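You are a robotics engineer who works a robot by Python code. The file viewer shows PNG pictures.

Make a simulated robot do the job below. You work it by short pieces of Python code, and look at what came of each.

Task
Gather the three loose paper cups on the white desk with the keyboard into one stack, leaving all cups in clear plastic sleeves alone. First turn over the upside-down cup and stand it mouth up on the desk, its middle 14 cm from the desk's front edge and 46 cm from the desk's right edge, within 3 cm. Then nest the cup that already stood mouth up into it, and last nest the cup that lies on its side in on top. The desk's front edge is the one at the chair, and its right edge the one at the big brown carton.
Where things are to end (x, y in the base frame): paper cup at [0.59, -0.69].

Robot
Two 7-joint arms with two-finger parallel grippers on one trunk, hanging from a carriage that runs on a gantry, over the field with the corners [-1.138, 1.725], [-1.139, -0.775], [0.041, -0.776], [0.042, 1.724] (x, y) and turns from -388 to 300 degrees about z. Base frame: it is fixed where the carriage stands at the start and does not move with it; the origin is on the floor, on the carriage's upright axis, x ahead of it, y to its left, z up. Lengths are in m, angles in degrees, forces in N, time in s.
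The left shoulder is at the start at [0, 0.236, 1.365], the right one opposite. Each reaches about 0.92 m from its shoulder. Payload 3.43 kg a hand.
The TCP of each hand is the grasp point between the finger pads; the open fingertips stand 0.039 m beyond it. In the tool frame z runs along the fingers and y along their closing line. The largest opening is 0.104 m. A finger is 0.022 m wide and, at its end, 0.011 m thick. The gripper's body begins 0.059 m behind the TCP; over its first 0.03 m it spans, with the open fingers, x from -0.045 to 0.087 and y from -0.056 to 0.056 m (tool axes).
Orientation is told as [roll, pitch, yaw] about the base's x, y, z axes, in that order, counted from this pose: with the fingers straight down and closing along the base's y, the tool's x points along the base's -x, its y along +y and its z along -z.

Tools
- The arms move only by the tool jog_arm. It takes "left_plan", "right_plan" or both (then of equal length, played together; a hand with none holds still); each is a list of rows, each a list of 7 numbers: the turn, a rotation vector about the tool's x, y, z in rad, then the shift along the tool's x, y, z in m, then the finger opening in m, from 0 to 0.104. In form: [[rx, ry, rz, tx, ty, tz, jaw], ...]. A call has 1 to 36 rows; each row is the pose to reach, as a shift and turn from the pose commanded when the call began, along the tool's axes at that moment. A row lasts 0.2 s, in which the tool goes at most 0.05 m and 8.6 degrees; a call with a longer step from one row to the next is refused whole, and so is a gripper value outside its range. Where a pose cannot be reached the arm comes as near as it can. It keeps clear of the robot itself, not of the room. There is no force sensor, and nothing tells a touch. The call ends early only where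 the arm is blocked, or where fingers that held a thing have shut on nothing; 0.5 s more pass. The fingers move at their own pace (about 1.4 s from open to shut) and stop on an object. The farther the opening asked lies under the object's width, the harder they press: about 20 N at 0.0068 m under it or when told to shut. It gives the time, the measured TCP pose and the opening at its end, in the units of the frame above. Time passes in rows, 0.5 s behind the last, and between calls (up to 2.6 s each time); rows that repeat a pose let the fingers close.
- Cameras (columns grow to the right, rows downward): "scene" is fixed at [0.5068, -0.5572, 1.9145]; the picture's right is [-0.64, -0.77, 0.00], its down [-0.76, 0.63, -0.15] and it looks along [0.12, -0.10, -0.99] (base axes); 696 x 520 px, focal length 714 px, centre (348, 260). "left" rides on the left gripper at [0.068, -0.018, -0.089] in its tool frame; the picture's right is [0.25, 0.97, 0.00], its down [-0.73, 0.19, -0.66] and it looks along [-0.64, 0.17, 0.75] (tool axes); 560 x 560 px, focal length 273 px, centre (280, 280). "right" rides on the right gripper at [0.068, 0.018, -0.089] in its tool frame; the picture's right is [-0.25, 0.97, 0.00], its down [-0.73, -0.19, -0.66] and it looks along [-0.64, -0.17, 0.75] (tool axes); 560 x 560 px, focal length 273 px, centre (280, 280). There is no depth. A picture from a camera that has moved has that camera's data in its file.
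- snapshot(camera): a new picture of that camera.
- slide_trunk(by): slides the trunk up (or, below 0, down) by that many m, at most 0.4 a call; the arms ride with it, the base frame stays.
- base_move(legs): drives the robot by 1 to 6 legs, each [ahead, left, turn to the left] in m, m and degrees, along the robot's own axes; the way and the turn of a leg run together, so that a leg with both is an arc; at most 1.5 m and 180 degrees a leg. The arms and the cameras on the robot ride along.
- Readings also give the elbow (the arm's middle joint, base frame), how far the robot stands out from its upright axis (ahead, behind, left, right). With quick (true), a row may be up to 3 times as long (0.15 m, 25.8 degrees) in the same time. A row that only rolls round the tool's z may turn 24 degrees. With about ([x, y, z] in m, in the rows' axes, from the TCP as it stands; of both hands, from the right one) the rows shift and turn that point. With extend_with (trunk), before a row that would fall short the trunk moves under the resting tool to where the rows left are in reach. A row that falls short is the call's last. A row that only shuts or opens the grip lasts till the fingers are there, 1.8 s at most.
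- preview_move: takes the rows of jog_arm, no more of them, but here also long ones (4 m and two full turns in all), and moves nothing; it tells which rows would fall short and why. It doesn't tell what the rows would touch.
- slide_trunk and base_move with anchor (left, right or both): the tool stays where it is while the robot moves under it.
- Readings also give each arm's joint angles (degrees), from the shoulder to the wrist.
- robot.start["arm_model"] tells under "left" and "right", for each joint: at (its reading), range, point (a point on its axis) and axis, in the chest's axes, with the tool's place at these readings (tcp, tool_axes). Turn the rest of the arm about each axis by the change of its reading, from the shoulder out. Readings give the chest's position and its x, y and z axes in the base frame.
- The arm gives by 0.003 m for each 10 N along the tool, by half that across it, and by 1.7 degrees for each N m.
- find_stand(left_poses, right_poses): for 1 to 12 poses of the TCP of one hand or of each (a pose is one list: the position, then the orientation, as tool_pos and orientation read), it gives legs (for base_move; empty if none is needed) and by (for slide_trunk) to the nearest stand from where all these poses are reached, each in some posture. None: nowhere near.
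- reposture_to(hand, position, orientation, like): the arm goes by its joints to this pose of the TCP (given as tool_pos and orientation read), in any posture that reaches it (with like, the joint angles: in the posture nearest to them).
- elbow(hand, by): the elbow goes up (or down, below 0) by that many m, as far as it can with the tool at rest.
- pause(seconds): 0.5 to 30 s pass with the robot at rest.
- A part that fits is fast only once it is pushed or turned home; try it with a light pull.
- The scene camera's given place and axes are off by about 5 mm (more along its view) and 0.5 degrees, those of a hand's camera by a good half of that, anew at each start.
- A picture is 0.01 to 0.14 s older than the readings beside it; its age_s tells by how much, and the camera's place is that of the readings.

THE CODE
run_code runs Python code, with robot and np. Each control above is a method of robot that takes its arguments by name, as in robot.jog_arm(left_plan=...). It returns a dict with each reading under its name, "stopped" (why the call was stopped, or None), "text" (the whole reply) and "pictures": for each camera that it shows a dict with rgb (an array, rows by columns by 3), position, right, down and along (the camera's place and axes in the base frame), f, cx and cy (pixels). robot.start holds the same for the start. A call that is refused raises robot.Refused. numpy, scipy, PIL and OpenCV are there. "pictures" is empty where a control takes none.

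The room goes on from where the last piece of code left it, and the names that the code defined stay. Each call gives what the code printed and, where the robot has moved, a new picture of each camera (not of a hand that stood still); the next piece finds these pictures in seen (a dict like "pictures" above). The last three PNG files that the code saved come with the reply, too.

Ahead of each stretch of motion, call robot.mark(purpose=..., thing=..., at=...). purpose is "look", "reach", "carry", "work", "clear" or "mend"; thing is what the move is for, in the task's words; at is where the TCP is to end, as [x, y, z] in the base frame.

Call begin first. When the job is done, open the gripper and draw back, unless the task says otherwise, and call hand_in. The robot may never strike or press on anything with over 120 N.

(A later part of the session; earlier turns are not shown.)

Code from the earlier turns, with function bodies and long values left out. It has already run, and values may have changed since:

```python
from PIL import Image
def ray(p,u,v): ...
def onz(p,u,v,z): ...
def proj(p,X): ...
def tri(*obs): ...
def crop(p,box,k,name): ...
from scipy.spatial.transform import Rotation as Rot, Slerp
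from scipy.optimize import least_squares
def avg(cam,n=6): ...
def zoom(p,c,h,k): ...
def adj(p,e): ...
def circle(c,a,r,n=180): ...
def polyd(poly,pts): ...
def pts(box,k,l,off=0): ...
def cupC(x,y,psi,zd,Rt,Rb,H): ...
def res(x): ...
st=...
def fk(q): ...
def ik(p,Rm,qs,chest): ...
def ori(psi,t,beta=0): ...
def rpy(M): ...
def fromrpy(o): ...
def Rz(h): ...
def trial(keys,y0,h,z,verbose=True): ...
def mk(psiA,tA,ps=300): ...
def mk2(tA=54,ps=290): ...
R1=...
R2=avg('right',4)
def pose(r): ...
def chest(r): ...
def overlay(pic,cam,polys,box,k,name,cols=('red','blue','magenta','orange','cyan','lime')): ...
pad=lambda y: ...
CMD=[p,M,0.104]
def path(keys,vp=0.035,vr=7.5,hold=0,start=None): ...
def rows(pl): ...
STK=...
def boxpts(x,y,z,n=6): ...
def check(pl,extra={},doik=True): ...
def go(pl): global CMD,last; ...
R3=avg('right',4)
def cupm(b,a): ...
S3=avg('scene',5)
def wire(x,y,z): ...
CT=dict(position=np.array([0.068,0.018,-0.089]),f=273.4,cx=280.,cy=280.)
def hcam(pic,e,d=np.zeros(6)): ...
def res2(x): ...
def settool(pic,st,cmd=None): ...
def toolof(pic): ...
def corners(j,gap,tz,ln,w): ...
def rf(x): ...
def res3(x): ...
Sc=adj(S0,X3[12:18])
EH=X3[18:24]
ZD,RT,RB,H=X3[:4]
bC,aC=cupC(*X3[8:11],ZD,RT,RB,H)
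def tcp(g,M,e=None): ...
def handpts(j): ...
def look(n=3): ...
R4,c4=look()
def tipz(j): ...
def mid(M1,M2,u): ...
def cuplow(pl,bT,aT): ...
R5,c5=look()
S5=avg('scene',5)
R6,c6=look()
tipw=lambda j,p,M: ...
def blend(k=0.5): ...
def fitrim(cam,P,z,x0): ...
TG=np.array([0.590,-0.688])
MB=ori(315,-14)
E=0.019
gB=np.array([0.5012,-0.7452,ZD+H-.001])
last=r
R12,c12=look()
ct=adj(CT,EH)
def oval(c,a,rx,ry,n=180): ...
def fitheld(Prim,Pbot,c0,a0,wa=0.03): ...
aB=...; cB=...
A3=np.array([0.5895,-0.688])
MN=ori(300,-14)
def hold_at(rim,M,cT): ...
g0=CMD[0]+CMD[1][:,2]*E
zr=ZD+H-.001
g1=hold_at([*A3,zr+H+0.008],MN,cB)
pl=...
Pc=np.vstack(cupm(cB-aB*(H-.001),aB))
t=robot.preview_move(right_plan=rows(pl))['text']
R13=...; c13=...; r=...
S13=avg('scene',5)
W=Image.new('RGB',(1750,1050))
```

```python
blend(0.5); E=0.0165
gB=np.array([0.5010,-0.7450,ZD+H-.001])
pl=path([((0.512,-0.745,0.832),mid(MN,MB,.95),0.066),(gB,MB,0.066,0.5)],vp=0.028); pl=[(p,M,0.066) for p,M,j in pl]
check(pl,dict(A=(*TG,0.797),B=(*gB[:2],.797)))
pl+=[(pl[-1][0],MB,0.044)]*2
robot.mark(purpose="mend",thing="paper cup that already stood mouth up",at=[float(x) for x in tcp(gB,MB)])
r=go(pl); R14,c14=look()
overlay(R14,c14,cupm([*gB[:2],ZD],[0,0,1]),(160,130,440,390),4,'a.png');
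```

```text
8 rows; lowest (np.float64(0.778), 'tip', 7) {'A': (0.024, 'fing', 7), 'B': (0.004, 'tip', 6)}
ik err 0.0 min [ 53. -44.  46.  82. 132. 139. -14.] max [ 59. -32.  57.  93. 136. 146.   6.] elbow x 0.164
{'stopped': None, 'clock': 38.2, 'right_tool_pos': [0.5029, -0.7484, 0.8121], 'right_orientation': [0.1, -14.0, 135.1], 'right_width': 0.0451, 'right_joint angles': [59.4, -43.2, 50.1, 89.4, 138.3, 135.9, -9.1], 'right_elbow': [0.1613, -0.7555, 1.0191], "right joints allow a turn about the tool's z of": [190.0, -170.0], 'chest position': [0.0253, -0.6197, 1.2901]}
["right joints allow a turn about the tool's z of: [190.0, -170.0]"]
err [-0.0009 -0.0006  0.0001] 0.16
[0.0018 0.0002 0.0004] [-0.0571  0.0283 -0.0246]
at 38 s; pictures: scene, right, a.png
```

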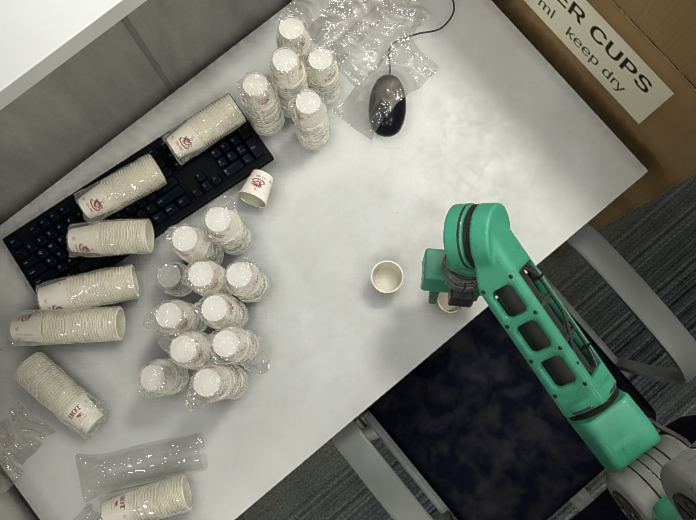

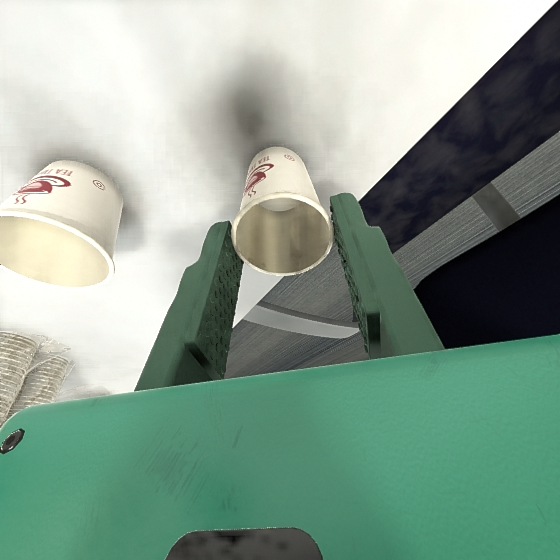

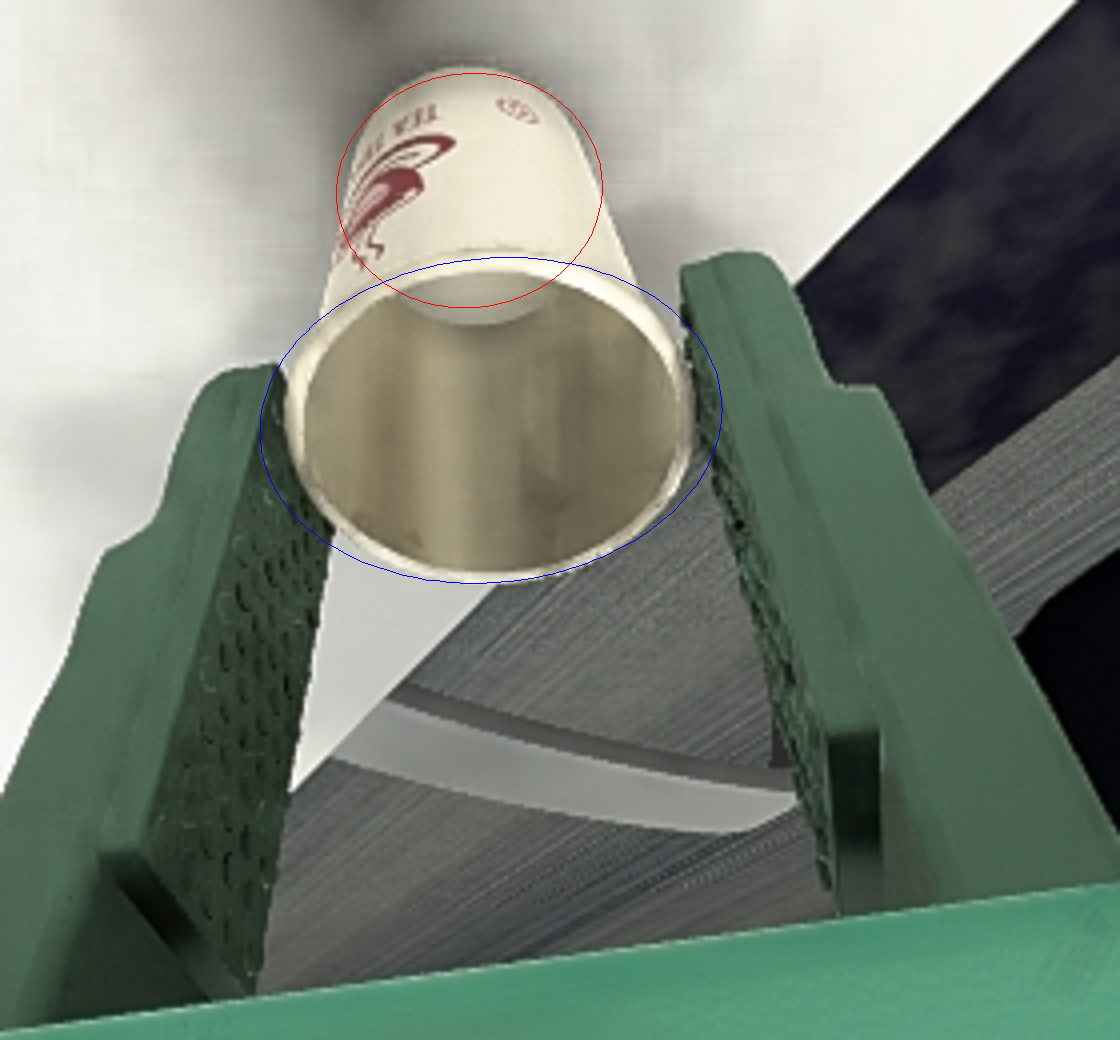

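```python
blend(0.5); J=0.044
cB,aB=fitheld(pts((160,130),4,[(285,420),(320,320),(400,270),(495,254),(595,272),(665,330),(697,410),(665,505),(585,563),(490,585),(385,562),(315,505)]),pts((160,130),4,[(470,65),(408,83),(540,85),(577,127),(365,130)]),np.array([0,0,E]),MB.T@[0,0,1.],0.008)
print(cB,aB,MB@aB)
P=pts((170,60),5,[(294,510),(530,725),(760,505),(535,296),(360,660),(695,655)]); print(fitrim(c13,P,zr,A3))
A3=np.array([0.5895,-0.6876])
g0=CMD[0]+CMD[1][:,2]*E; g1=hold_at([*A3,zr+H+0.008],MN,cB)
robot.mark(purpose="carry",thing="paper cup that already stood mouth up",at=[float(x) for x in tcp(hold_at([*A3,zr+0.016],MN,cB),MN)])
r=go(path([(g0+[0,0,0.018],MB,J)],vp=0.018)); R15,c15=look(1)
def sim(Pa,Pb,box):
    a=Pa['rgb'][box[1]:box[3],box[0]:box[2]].astype(float); b=Pb['rgb'][box[1]:box[3],box[0]:box[2]].astype(float)
    return np.corrcoef((a[...,0]-a[...,2]).ravel(),(b[...,0]-b[...,2]).ravel())[0,1]
sc=sim(R14,R15,(242,130,325,300)); print('sim',sc)
if sc>0.85:
    pl=path([(g0+[0.012,0.008,0.048],mid(MB,MN,.2),J,0.8),(g0*.45+g1*.55+[0,0,.031],mid(MB,MN,.6),J),(g1,MN,J,0.8)],vp=0.026)
    Pc=np.vstack(cupm(cB-aB*(H-.001),aB))
    print([round(float(np.min(np.linalg.norm((Pc@M.T+p)[:,None]-circle([*A3,zr],[0,0,1],RT)[None],axis=2))),3) for p,M,j in pl])
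    r=go(pl); R15,c15=look()
p,M=R15['tool']
overlay(R15,c15,cupm(p+M@(cB-aB*(H-.001)),M@aB)+cupm([*A3,ZD],[0,0,1]),(170,60,400,290),5,'a.png');
```

```text
[-1.2  1.  -0.9 -0.9  2.  -0.5 -0.7 -1.4 -1.3  1.5  1.8  0.3 -0.1 -0.8
  1.5  0.7 -0.3 -1.1 -0.   0.3  0.5  0.1 -0.6] 0.022495192554866806
[0.0014 0.0002 0.0148] [-0.2415 -0.0089 -0.9704] [0.0066 0.006  1.    ]
(array([ 0.5898, -0.6873]), array([ 0.4,  0.3,  0.2,  0.1, -0.2,  0.2]))
{'stopped': None, 'clock': 39.2, 'right_tool_pos': [0.5048, -0.7464, 0.8309], 'right_orientation': [0.1, -14.0, 135.1], 'right_width': 0.0451, 'right_joint angles': [59.2, -44.6, 52.8, 90.3, 135.6, 139.9, -11.4], 'right_elbow': [0.1614, -0.7526, 1.0211], "right joints allow a turn about the tool's z of": [190.0, -170.0], 'chest position': [0.0253, -0.6197, 1.2901]}
["right joints allow a turn about the tool's z of: [190.0, -170.0]"]
err [0.0015 0.0017 0.0009] 0.16
[ 0.0002  0.0004 -0.0002] [-0.0374 -0.0044  0.0126]
sim 0.9890059618596719
[0.06, 0.05, 0.033, 0.016, 0.015, 0.012, 0.012]
{'stopped': None, 'clock': 41.1, 'right_tool_pos': [0.5914, -0.6881, 0.8658], 'right_orientation': [0.4, -14.2, 120.1], 'right_width': 0.0451, 'right_joint angles': [51.2, -25.9, 49.9, 80.9, 135.9, 144.8, 9.8], 'right_elbow': [0.2457, -0.7571, 1.0119], "right joints allow a turn about the tool's z of": [170.0, -190.0], 'chest position': [0.0253, -0.6197, 1.2901]}
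["right joints allow a turn about the tool's z of: [170.0, -190.0]"]
err [0.0006 0.0014 0.    ] 0.48
[ 0.0006  0.0001 -0.0006] [0.0938 0.281  0.0699]
at 41 s; pictures: scene, right, a.png
```

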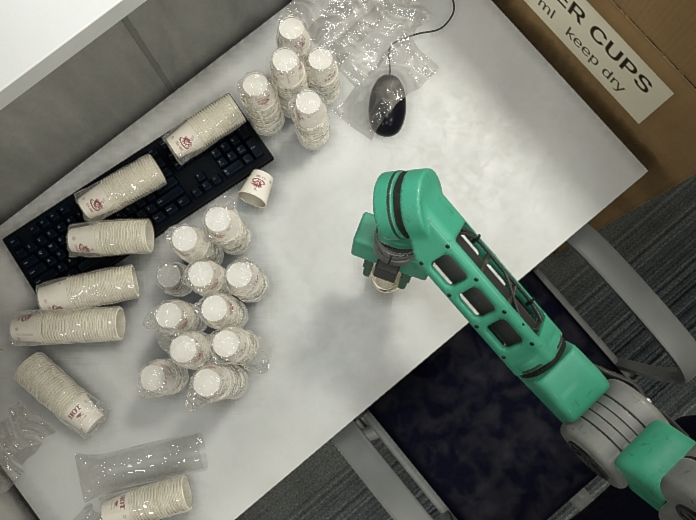

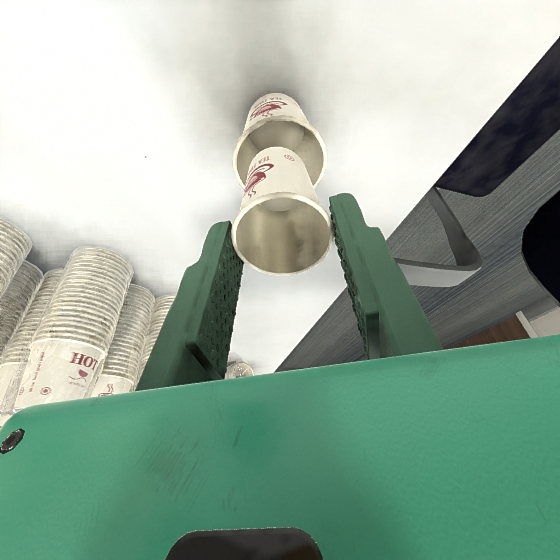

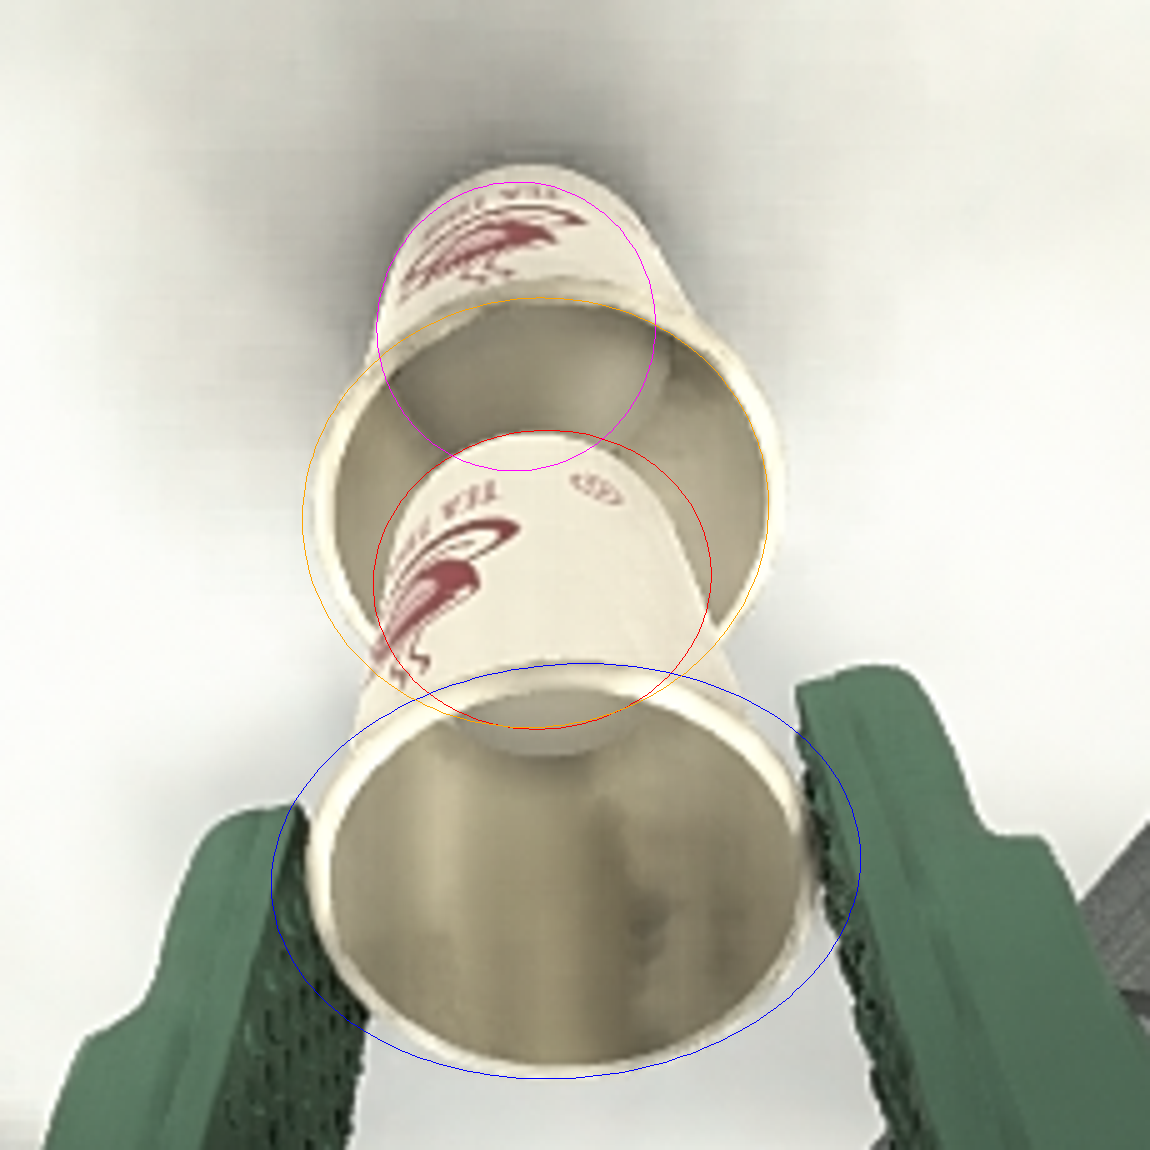

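```python
P=pts((170,60),5,[(313,497),(788,487),(555,280),(345,615),(755,605),(725,335),(375,352)]); Av,f=fitrim(c15,P,zr,A3); print(Av,f)
CMD[0],CMD[1]=R15['tool']
g2=hold_at([*Av,zr+0.0185],MN,cB)
pl=path([(g2+[0,0,0.02],MN,J),(g2,MN,J,0.7)],vp=0.016)
r=go(pl); R16,c16=look(2)
robot.mark(purpose="clear",thing="paper cup that already stood mouth up",at=[float(x) for x in CMD[0]])
r=go([(CMD[0],CMD[1],0.062)]); R17,c17=look()
W=Image.new('RGB',(1600,1000)); W.paste(overlay(R16,c16,cupm([*Av,ZD],[0,0,1]),(205,100,365,300),5,None),(0,0)); W.paste(overlay(R17,c17,cupm([*Av,ZD],[0,0,1]),(205,100,365,300),5,None),(800,0)); W.save('a.png')
```

```text
[ 0.5884 -0.6899] [ 0.4  0.1 -0.8  0.4  0.6  0.8  0.5]
{'stopped': None, 'clock': 42.4, 'right_tool_pos': [0.59, -0.6918, 0.8292], 'right_orientation': [-0.3, -14.0, 119.7], 'right_width': 0.0451, 'right_joint angles': [51.7, -24.4, 43.6, 81.7, 142.2, 135.7, 15.3], 'right_elbow': [0.2397, -0.7564, 1.0023], "right joints allow a turn about the tool's z of": [160.0, -190.0], 'chest position': [0.0253, -0.6197, 1.2901]}
["right joints allow a turn about the tool's z of: [160.0, -190.0]"]
err [ 0.0003 -0.0001  0.    ] 0.47
[ 0.0014 -0.0001 -0.0003] [ 0.0576 -0.0343 -0.1365]
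{'stopped': None, 'clock': 43.2, 'right_tool_pos': [0.5899, -0.6919, 0.8288], 'right_orientation': [-0.3, -14.0, 119.7], 'right_width': 0.0619, 'right_joint angles': [51.7, -24.4, 43.5, 81.7, 142.3, 135.7, 15.3], 'right_elbow': [0.2397, -0.7564, 1.0023], "right joints allow a turn about the tool's z of": [160.0, -190.0], 'chest position': [0.0253, -0.6197, 1.2901]}
["right joints allow a turn about the tool's z of: [160.0, -190.0]"]
err [ 0.0002 -0.0002 -0.0004] 0.47
[ 0.0013 -0.0001 -0.0004] [ 0.0571 -0.0305 -0.1323]
at 43 s; pictures: scene, right, a.png
```

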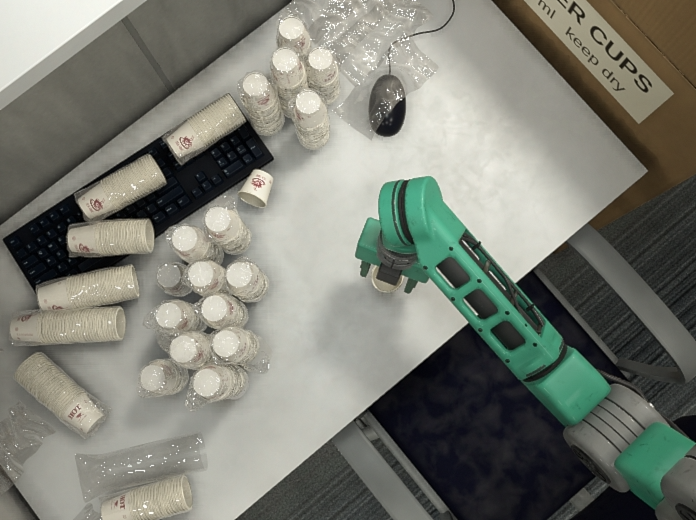

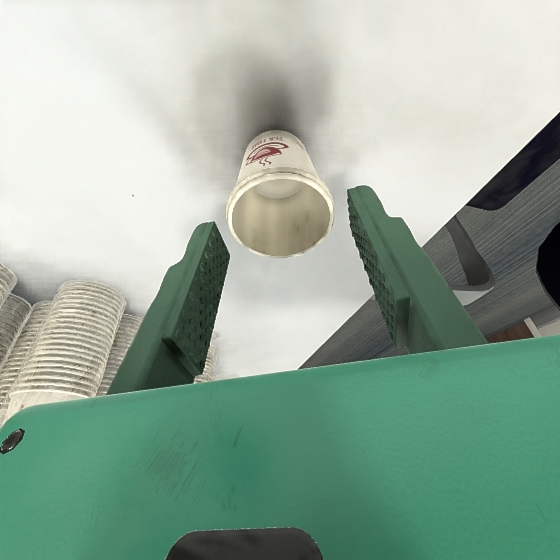

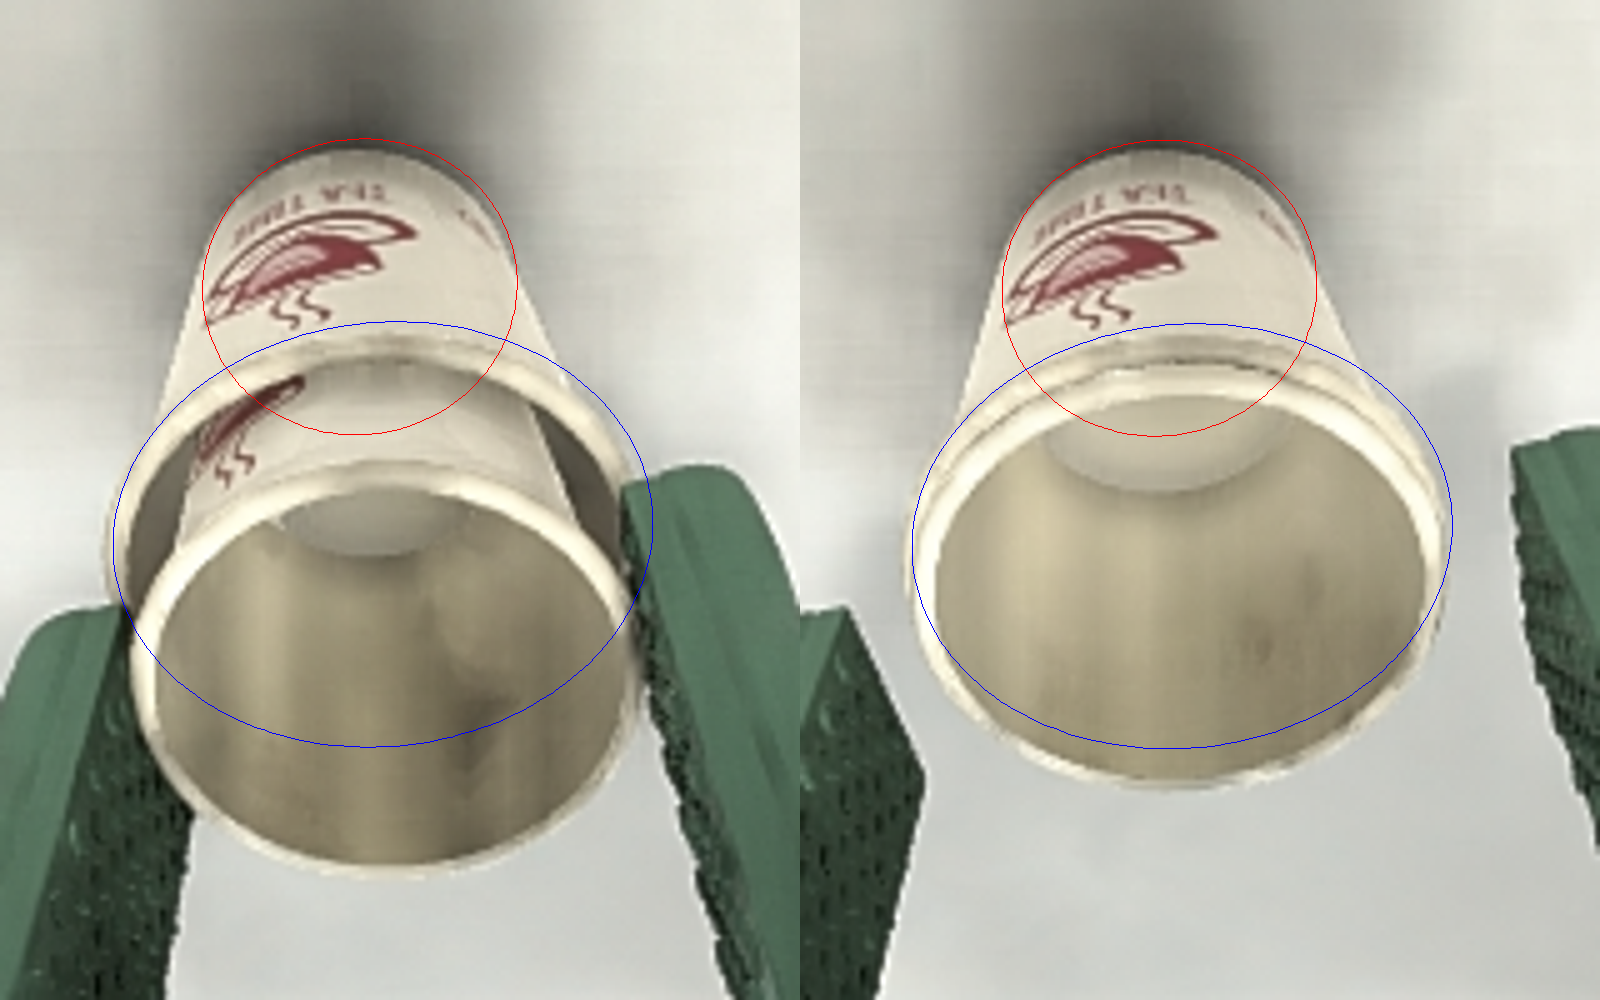

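```python
S17=avg('scene',5)
for k,((u,v),d) in st.items():
    if k in('s1','s2','s3','t1','t2','t3'):
        dep=714.3*2*RB/d; o,dd=ray(Sc,u,v); print(k,o+dd*dep/(dd@Sc['along']))
print('feet',onz(Sc,130+635/6,130+655/6,ZD),onz(Sc,225+535/6,810/6,ZD),onz(Sc,225+265/6,725/6,ZD))
c1,c2,c3=[hcam(P,EH) for P in(R1,R2,R3)]
print('kbd bottom edge',onz(c3,510/3,515/3,ZD),onz(c3,405/3,560/3,ZD),onz(c3,185/3,660/3,ZD),onz(c3,0,745/3,ZD),onz(c4,124,216,ZD))
print('kbd scene',onz(Sc,130+862/6,130+178/6,ZD),onz(Sc,130+160/6,130+645/6,ZD))
def stackm(x,y,zt): return [circle([x,y,ZD],[0,0,1],RT),circle([x,y,zt-H],[0,0,1],RT),circle([x,y,zt],[0,0,1],RB)]
ms=stackm(.801,-.539,.908)+stackm(.8565,-.754,.905)+stackm(.924,-.710,.922)
W=Image.new('RGB',(1760,1000))
W.paste(overlay(S17,Sc,ms+cupm(bC,aC),(190,65,350,265),5,None),(0,0)); W.paste(overlay(R5,c5,stackm(.801,-.539,.908)+cupm(bC,aC),(0,250,160,410),6,None),(800,0)); W.save('a.png')
W=Image.new('RGB',(1560,1290)); W.paste(overlay(R3,c3,ms,(0,0,280,430),3,None),(0,0)); W.paste(overlay(R6,c6,ms+cupm(bC,aC),(0,0,240,430),3,None),(840,0)); W.save('b.png')
p,M=R5['tool']; hm=wire((-.028,.028),(-.056,.056),(-.064,-.10))+wire((-.045,-.028),(-.015,.015),(-.064,-.10))+wire((.055,.095),(.0,.04),(-.078,-.118))
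W=Image.new('RGB',(1600,1000)); W.paste(overlay(S5,Sc,[w@M.T+p for w in hm],(335,110,450,250),7,None),(0,0)); p,M=R3['tool']; W.paste(overlay(S3,Sc,[w@M.T+p for w in hm],(320,155,435,295),7,None),(800,0)); W.save('c.png')
```

```text
s1 [ 0.8045 -0.5403  0.8987]
s2 [ 0.814  -0.4856  0.8948]
s3 [ 0.7201 -0.5142  0.8997]
t1 [ 0.8594 -0.7555  0.8965]
t2 [ 0.9245 -0.7093  0.915 ]
t3 [ 0.9189 -0.7637  0.9336]
feet [ 0.8013 -0.5409  0.7499] [ 0.8576 -0.755   0.7499] [ 0.9262 -0.7118  0.7499]
kbd bottom edge [ 0.8685 -0.6735  0.7499] [ 0.8725 -0.6374  0.7499] [ 0.8794 -0.5569  0.7499] [ 0.8854 -0.4841  0.7499] [ 0.8684 -0.6724  0.7499]
kbd scene [ 0.8678 -0.6748  0.7499] [ 0.8878 -0.441   0.7499]
at 43 s; pictures: a.png, b.png, c.png
```

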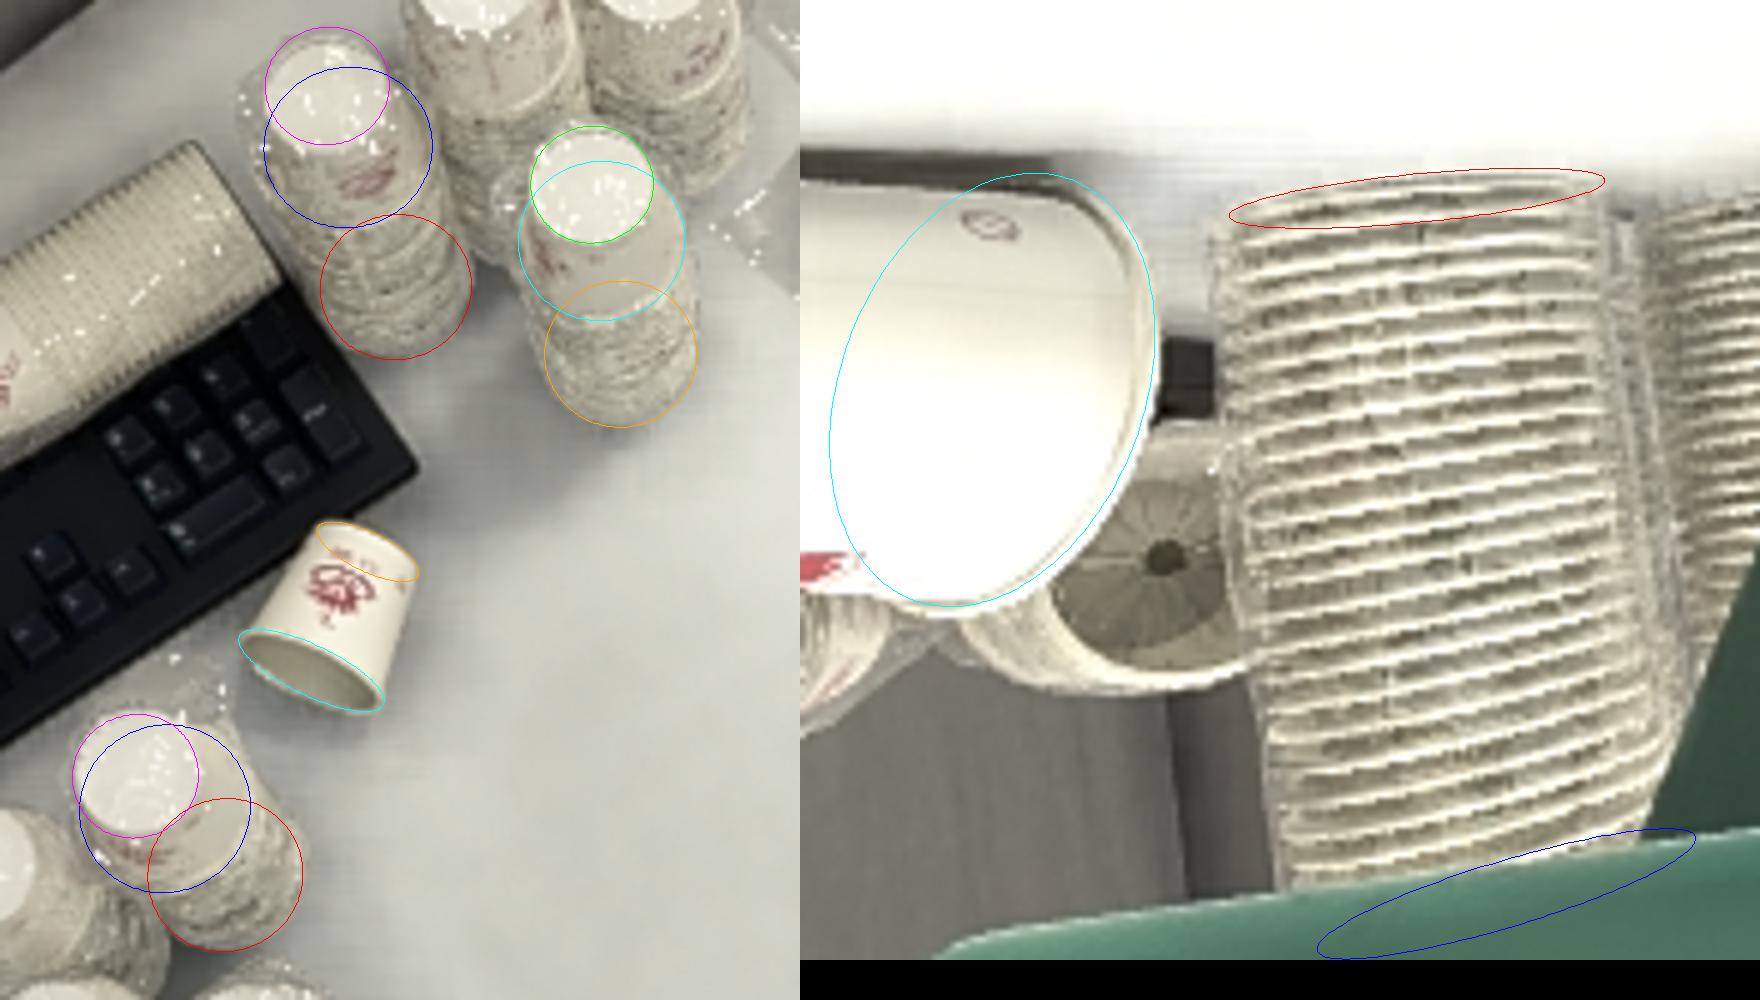

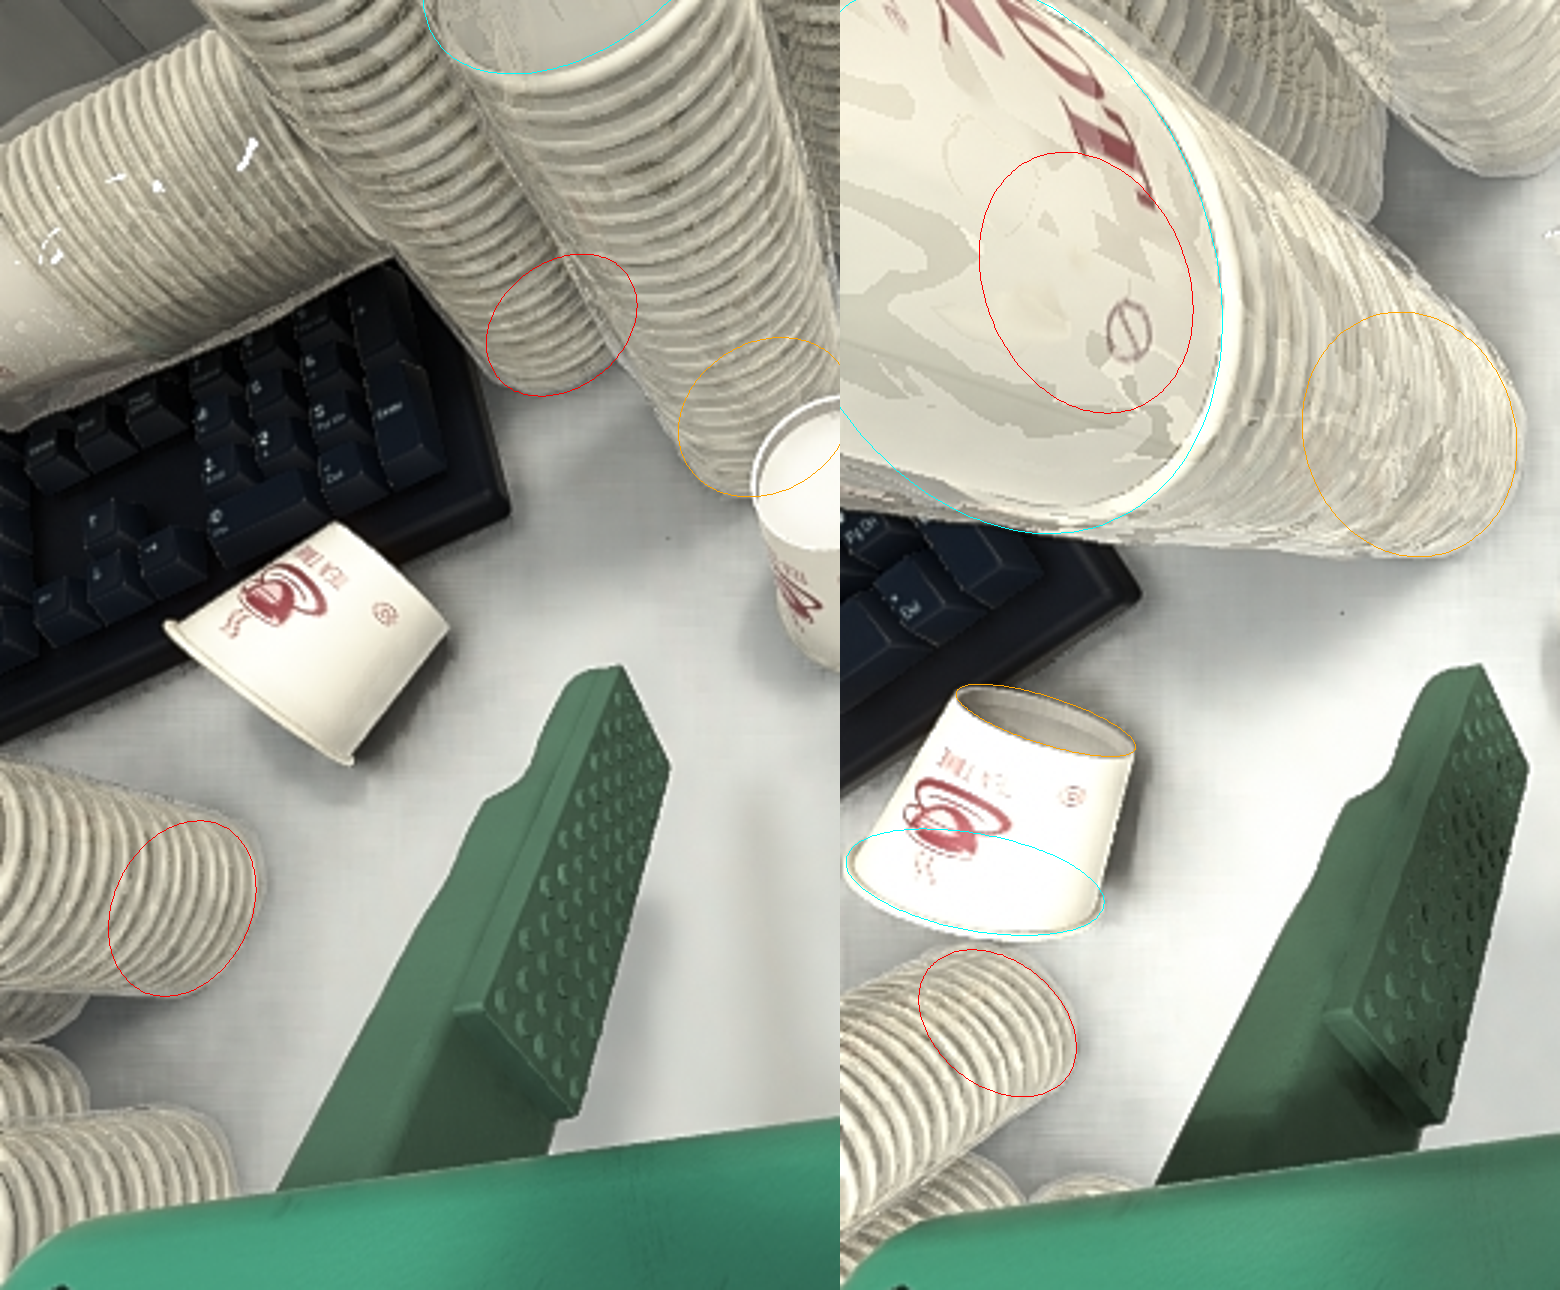

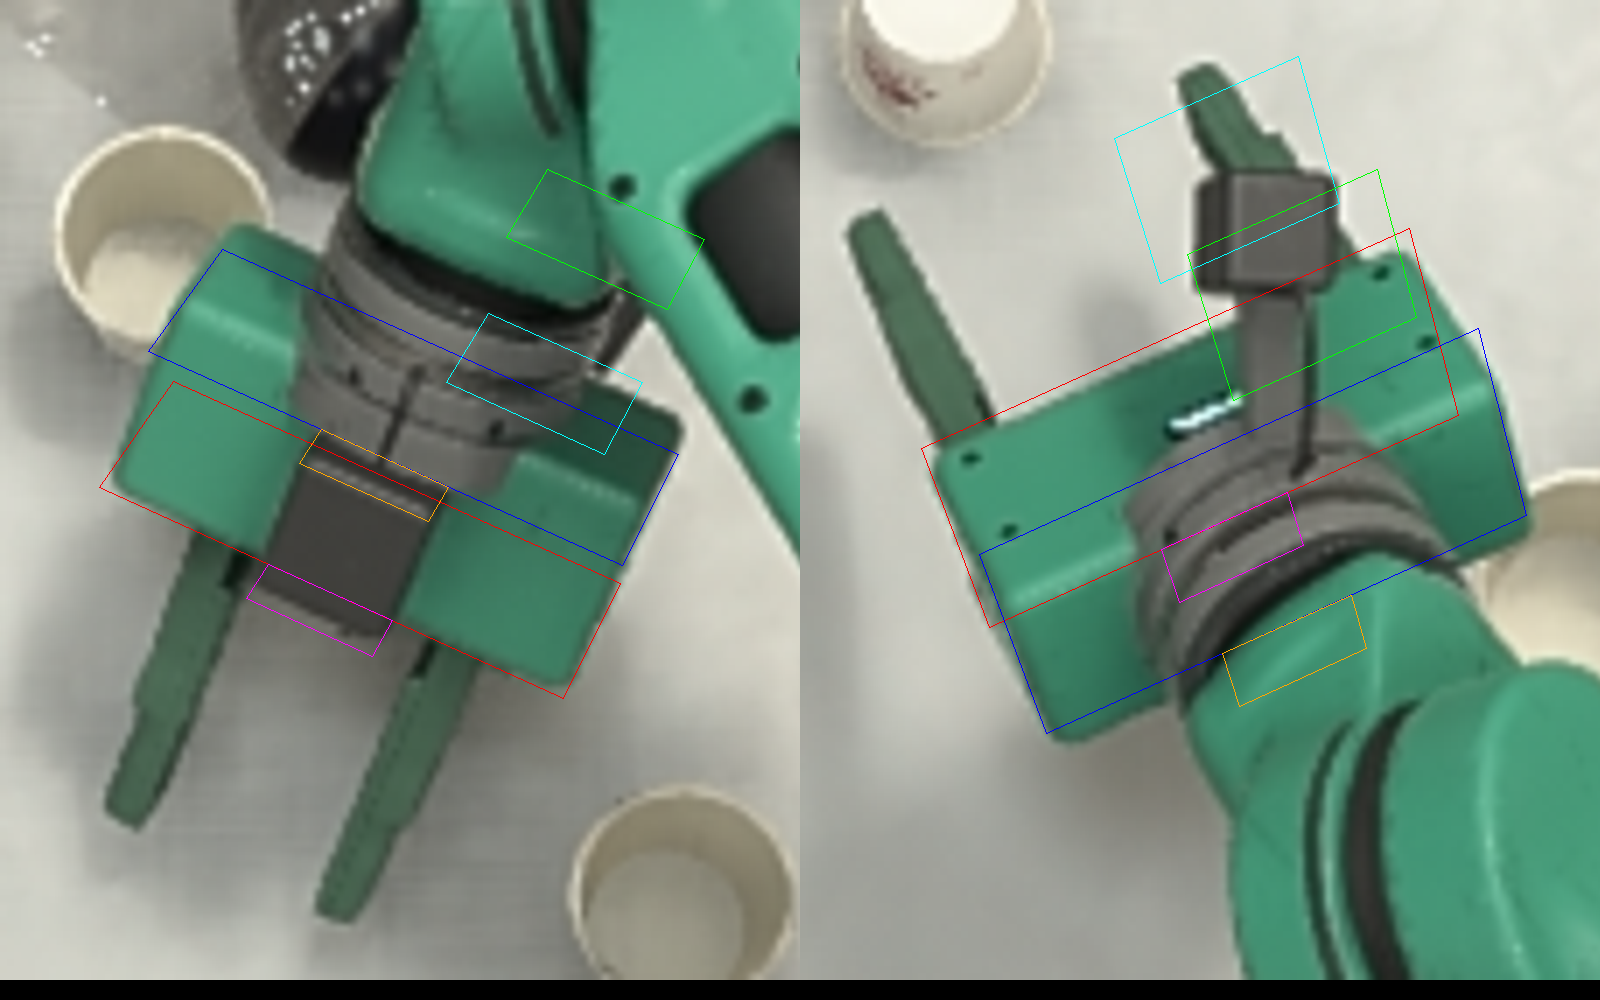

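```python
STK.update(s1=(0.802,-0.540,0.912),t1=(0.857,-0.7545,0.908),t2=(0.925,-0.710,0.92))
def cyl(r,z0,z1): return np.vstack([circle([0,0,z],[0,0,1],r,24) for z in np.linspace(z0,z1,4)])
HB={'body':boxpts((-.028,.028),(-.057,.057),(-.106,-.059),13),'dark':boxpts((-.045,-.028),(-.015,.015),(-.10,-.059),7),'cam':boxpts((.05,.091),(.003,.04),(-.118,-.078),7),'flange':cyl(.033,-.15,-.1),'wrist':cyl(.06,-.27,-.16)}
def handpts(j):
    h=j/2; t=tipz(j)
    return dict(HB,tip=np.r_[boxpts((-.011,.011),(h,h+.011),(t-.02,t),3),boxpts((-.011,.011),(-h,-h-.011),(t-.02,t),3)],
    fing=np.r_[boxpts((-.011,.011),(h,h+.018),(-.065,t-.02),5),boxpts((-.011,.011),(-h,-h-.018),(-.065,t-.02),5)])
def kbd(p,M,j):
    h=handpts(j); W=np.r_[h['tip'],h['fing']]@M.T+p
    dx=(0.8685+(W[:,1]+0.6735)*0.088)-W[:,0]; dz=W[:,2]-0.768
    return round(float(np.where((dx>0)&(dz>0),np.hypot(dx,dz),np.maximum(dx,dz)).min()),4)
E=0.0165; rimC=bC+aC*(H-.001); gC=rimC-aC*0.004; print(rimC,gC)
for t in(-4,-7,-10):
  for be in(0,5):
    M=ori(299,t,be); print(t,be,'kbd',kbd(tcp(gC,M),M,.059),end=' '); check([(tcp(gC,M),M,0.059)],doik=False)
    print('   ',ik(tcp(gC,M),M,np.array([45,24,13,56,157,93,42.]),chest(last))[:2])
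```

```text
[ 0.83   -0.6032  0.7753] [ 0.8319 -0.6066  0.7746]
-4 0 kbd 0.0031 1 rows; lowest (np.float64(0.7594), 'tip', 0) {'s1': (0.004, 'dark', 0), 's2': (0.051, 'dark', 0), 't1': (0.013, 'cam', 0), 't2': (0.02, 'cam', 0), 't3': (0.049, 'cam', 0)}
    (array([ 42.2357,  51.4396,  -1.2564,  28.6819, 154.8874,  95.9211,
        43.5822]), np.float64(0.006668761253120957))
-4 5 kbd 0.0022 1 rows; lowest (np.float64(0.7559), 'tip', 0) {'s1': (0.004, 'dark', 0), 's2': (0.054, 'dark', 0), 't1': (0.012, 'cam', 0), 't2': (0.028, 'cam', 0), 't3': (0.05, 'cam', 0)}
    (array([ 42.7708,  40.612 ,   5.1016,  38.2151, 156.1811,  96.3717,
        42.6575]), np.float64(0.002287509793983335))
-7 0 kbd 0.0031 1 rows; lowest (np.float64(0.7589), 'tip', 0) {'s1': (0.008, 'dark', 0), 's2': (0.055, 'dark', 0), 't1': (0.007, 'cam', 0), 't2': (0.016, 'cam', 0), 't3': (0.042, 'cam', 0)}
    (array([ 43.2674,  55.0647,  -3.9166,  25.8309, 158.2558,  94.809 ,
        42.3314]), np.float64(0.010536093141317135))
-7 5 kbd 0.0026 1 rows; lowest (np.float64(0.7554), 'tip', 0) {'s1': (0.008, 'dark', 0), 's2': (0.058, 'dark', 0), 't1': (0.006, 'cam', 0), 't2': (0.024, 'cam', 0), 't3': (0.043, 'cam', 0)}
    (array([ 43.8282,  42.5515,   3.9185,  36.425 , 159.0919,  96.4702,
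        40.953 ]), np.float64(0.002830321244375914))
-10 0 kbd 0.0031 1 rows; lowest (np.float64(0.7584), 'tip', 0) {'s1': (0.013, 'dark', 0), 's2': (0.059, 'dark', 0), 't1': (0.001, 'cam', 0), 't2': (0.012, 'cam', 0), 't3': (0.036, 'cam', 0)}
    (array([ 44.2808,  62.174 ,  -9.648 ,  20.8133, 162.5086,  91.6344,
        41.5197]), np.float64(0.04186971253960377))
-10 5 kbd 0.0031 1 rows; lowest (np.float64(0.7549), 'tip', 0) {'s1': (0.013, 'dark', 0), 't1': (-0.0, 'cam', 0), 't2': (0.021, 'cam', 0), 't3': (0.037, 'cam', 0)}
    (array([ 44.8642,  44.9132,   2.3962,  34.2631, 162.0471,  96.3777,
        39.2645]), np.float64(0.0036576494366564296))
at 43 s; pictures: none, as the robot has not moved
```

```python
blend(0.5)
MC=ori(303,-7,2); gC=rimC-aC*0.0045
print('kbd',kbd(tcp(gC,MC),MC,.059)); check([(tcp(gC,MC),MC,0.059)],doik=False)
g0=CMD[0]+CMD[1][:,2]*E; STACK={'A':(0.589,-0.689,0.801)}
preC=gC+[0,0,0.065]
pl=path([(g0+[0.02,0.004,0.022],mid(MN,MC,.15),0.06,0.7),((0.785,-0.632,0.852),MC,0.06),(preC,MC,0.059,0.6)],vp=0.035)
check(pl,STACK)
pl2=path([(gC,MC,0.059)],vp=0.012,start=pl[-1]); check(pl+pl2)
print(robot.preview_move(right_plan=rows(pl+pl2))['text'])
```

```text
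kbd 0.0041
1 rows; lowest (np.float64(0.7574), 'tip', 0) {'s1': (0.008, 'dark', 0), 's2': (0.057, 'dark', 0), 't1': (0.005, 'cam', 0), 't2': (0.013, 'cam', 0), 't3': (0.041, 'cam', 0)}
11 rows; lowest (np.float64(0.8057), 'tip', 0) {'s1': (0.012, 'dark', 10), 's2': (0.058, 'dark', 10), 't1': (0.016, 'cam', 10), 't2': (0.016, 'cam', 10), 't3': (0.043, 'cam', 10), 'A': (0.005, 'tip', 0)}
ik err 0.0 min [ 44. -24.  14.  36. 138. 111.  13.] max [ 51.  40.  46.  81. 151. 140.  32.] elbow x 0.245
18 rows; lowest (np.float64(0.7574), 'tip', 17) {'s1': (0.008, 'dark', 12), 's2': (0.057, 'dark', 17), 't1': (0.005, 'cam', 16), 't2': (0.013, 'cam', 17), 't3': (0.041, 'cam', 17)}
ik err 0.0 min [ 44. -24.  -1.  30. 138.  96.  13.] max [ 51.  51.  46.  81. 158. 140.  38.] elbow x 0.245
every row is in reach
at 43 s; pictures: scene
```

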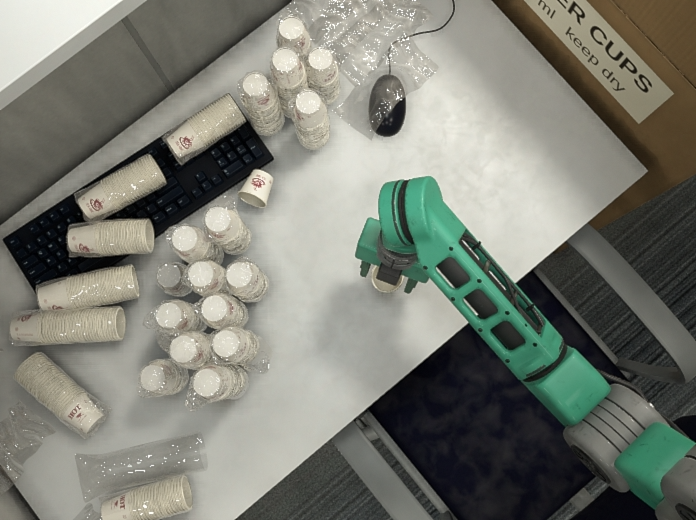

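```python
pl=path([(g0+[0.006,0.0,0.018],mid(MN,MC,.1),0.06,0.5),((0.785,-0.632,0.852),MC,0.059),(preC,MC,0.059,0.55)],vp=0.035)
pl=[(p,M,0.062 if i<2 else 0.0585) for i,(p,M,j) in enumerate(pl)]
check(pl,STACK,False)
robot.mark(purpose="reach",thing="paper cup that lies on its side",at=[float(x) for x in tcp(gC,MC)])
r=go(pl); R18,c18=look(); S18=avg('scene',3)
overlay(R18,c18,cupm(bC,aC)+tipw(.059,tcp(gC,MC),MC)+stackm(.802,-.540,.908),(130,70,430,390),4,'a.png');
```

```text
11 rows; lowest (np.float64(0.8051), 'tip', 0) {'s1': (0.012, 'dark', 10), 's2': (0.058, 'dark', 10), 't1': (0.016, 'cam', 10), 't2': (0.016, 'cam', 10), 't3': (0.043, 'cam', 10), 'A': (0.005, 'tip', 0)}
{'stopped': None, 'clock': 45.9, 'right_tool_pos': [0.8336, -0.6069, 0.8553], 'right_orientation': [-2.1, -7.2, 123.4], 'right_width': 0.0581, 'right_joint angles': [43.5, 40.0, 16.0, 33.7, 151.8, 110.2, 32.2], 'right_elbow': [0.471, -0.7059, 1.1094], "right joints allow a turn about the tool's z of": [140.0, -210.0], 'chest position': [0.0252, -0.6197, 1.2901]}
["right joints allow a turn about the tool's z of: [140.0, -210.0]"]
err [ 0.0008  0.0022 -0.0006] 0.26
[ 0.     -0.0012 -0.0004] [ 0.0641  0.0525 -0.0563]
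at 46 s; pictures: scene, right, a.png
```

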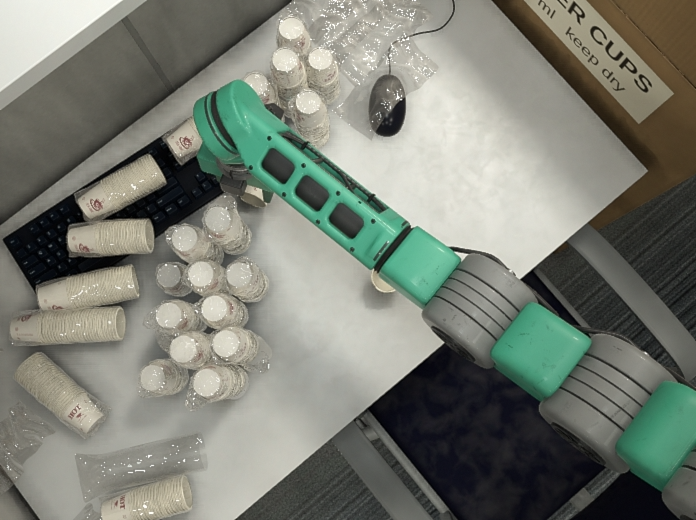

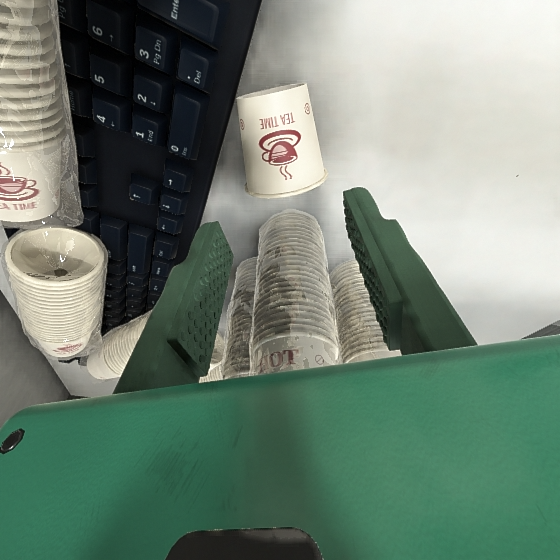

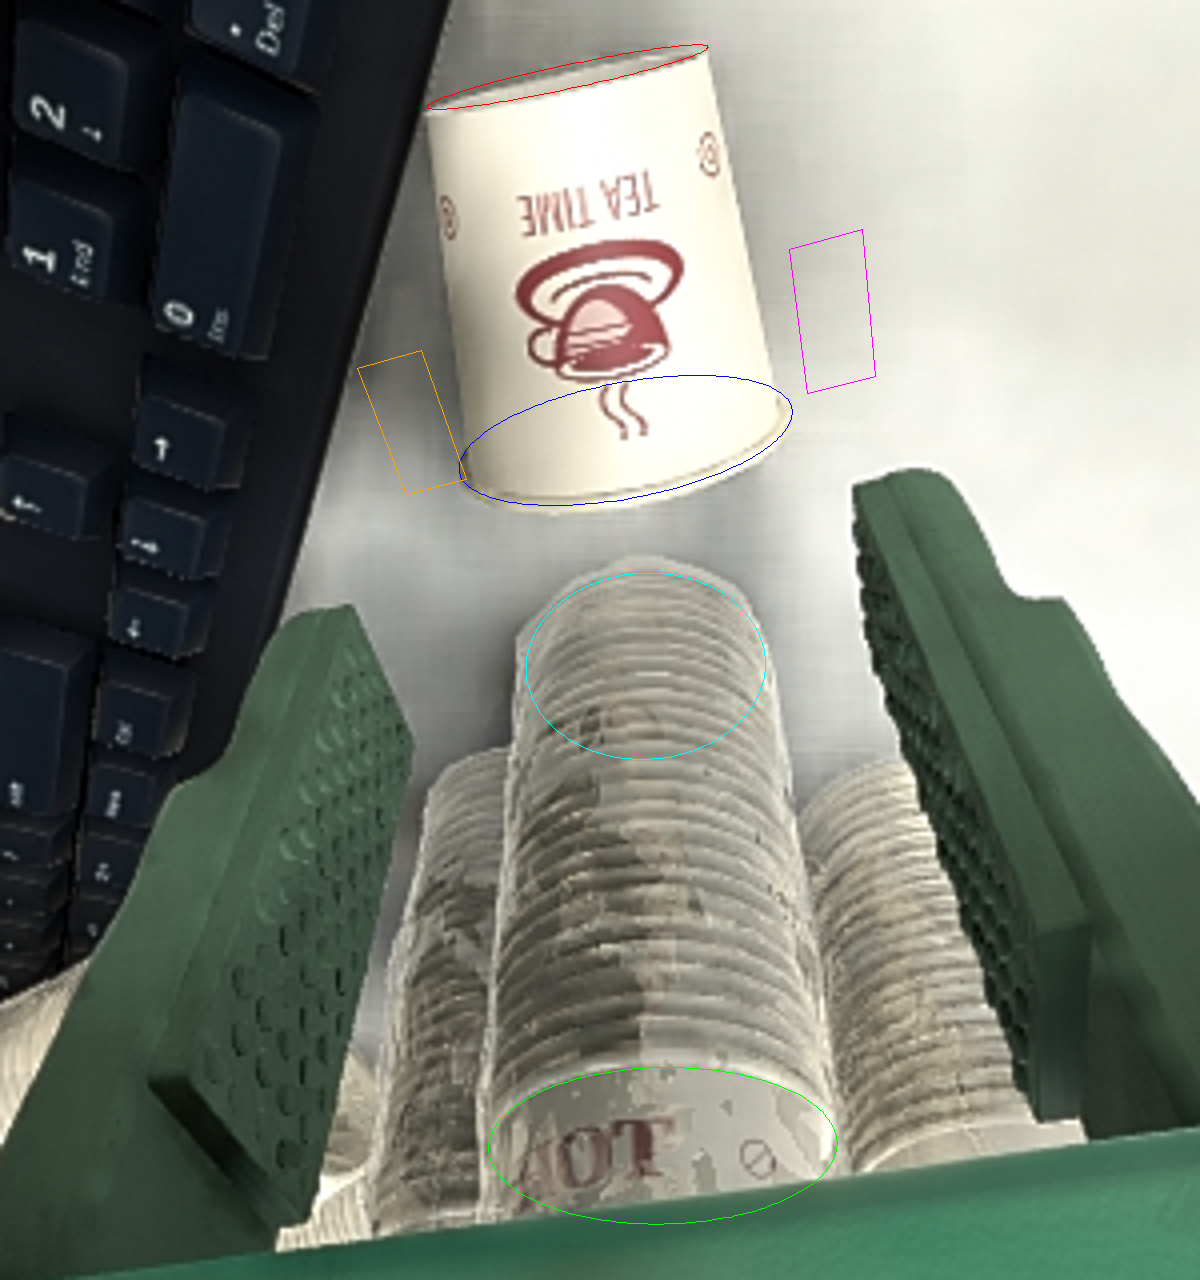

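```python
CMD[0],CMD[1]=R18['tool']
gC=rimC-aC*0.003
pl=path([(gC,MC,0.0585)],vp=0.012); check(pl,doik=False)
pl+=[(pl[-1][0],MC,0.0437)]*2
r=go(pl); R19,c19=look()
overlay(R19,c19,cupm(bC,aC)+stackm(.802,-.540,.908),(130,70,430,390),4,'a.png');
```

```text
7 rows; lowest (np.float64(0.7577), 'tip', 6) {'s1': (0.007, 'dark', 6), 's2': (0.056, 'dark', 6), 't1': (0.006, 'cam', 5), 't2': (0.014, 'cam', 6), 't3': (0.042, 'cam', 3)}
{'stopped': None, 'clock': 49.1, 'right_tool_pos': [0.8322, -0.6077, 0.7931], 'right_orientation': [-2.0, -6.6, 123.3], 'right_width': 0.0454, 'right_joint angles': [43.3, 48.1, 4.6, 26.3, 158.3, 95.3, 38.0], 'right_elbow': [0.4839, -0.7046, 1.1118], "right joints allow a turn about the tool's z of": [130.0, -210.0], 'chest position': [0.0253, -0.6197, 1.2901]}
["right joints allow a turn about the tool's z of: [130.0, -210.0]"]
err [0.0001 0.0001 0.0019] 0.4
[0.0009 0.0008 0.0004] [-0.0556 -0.1194  0.0608]
at 49 s; pictures: scene, right, a.png
```

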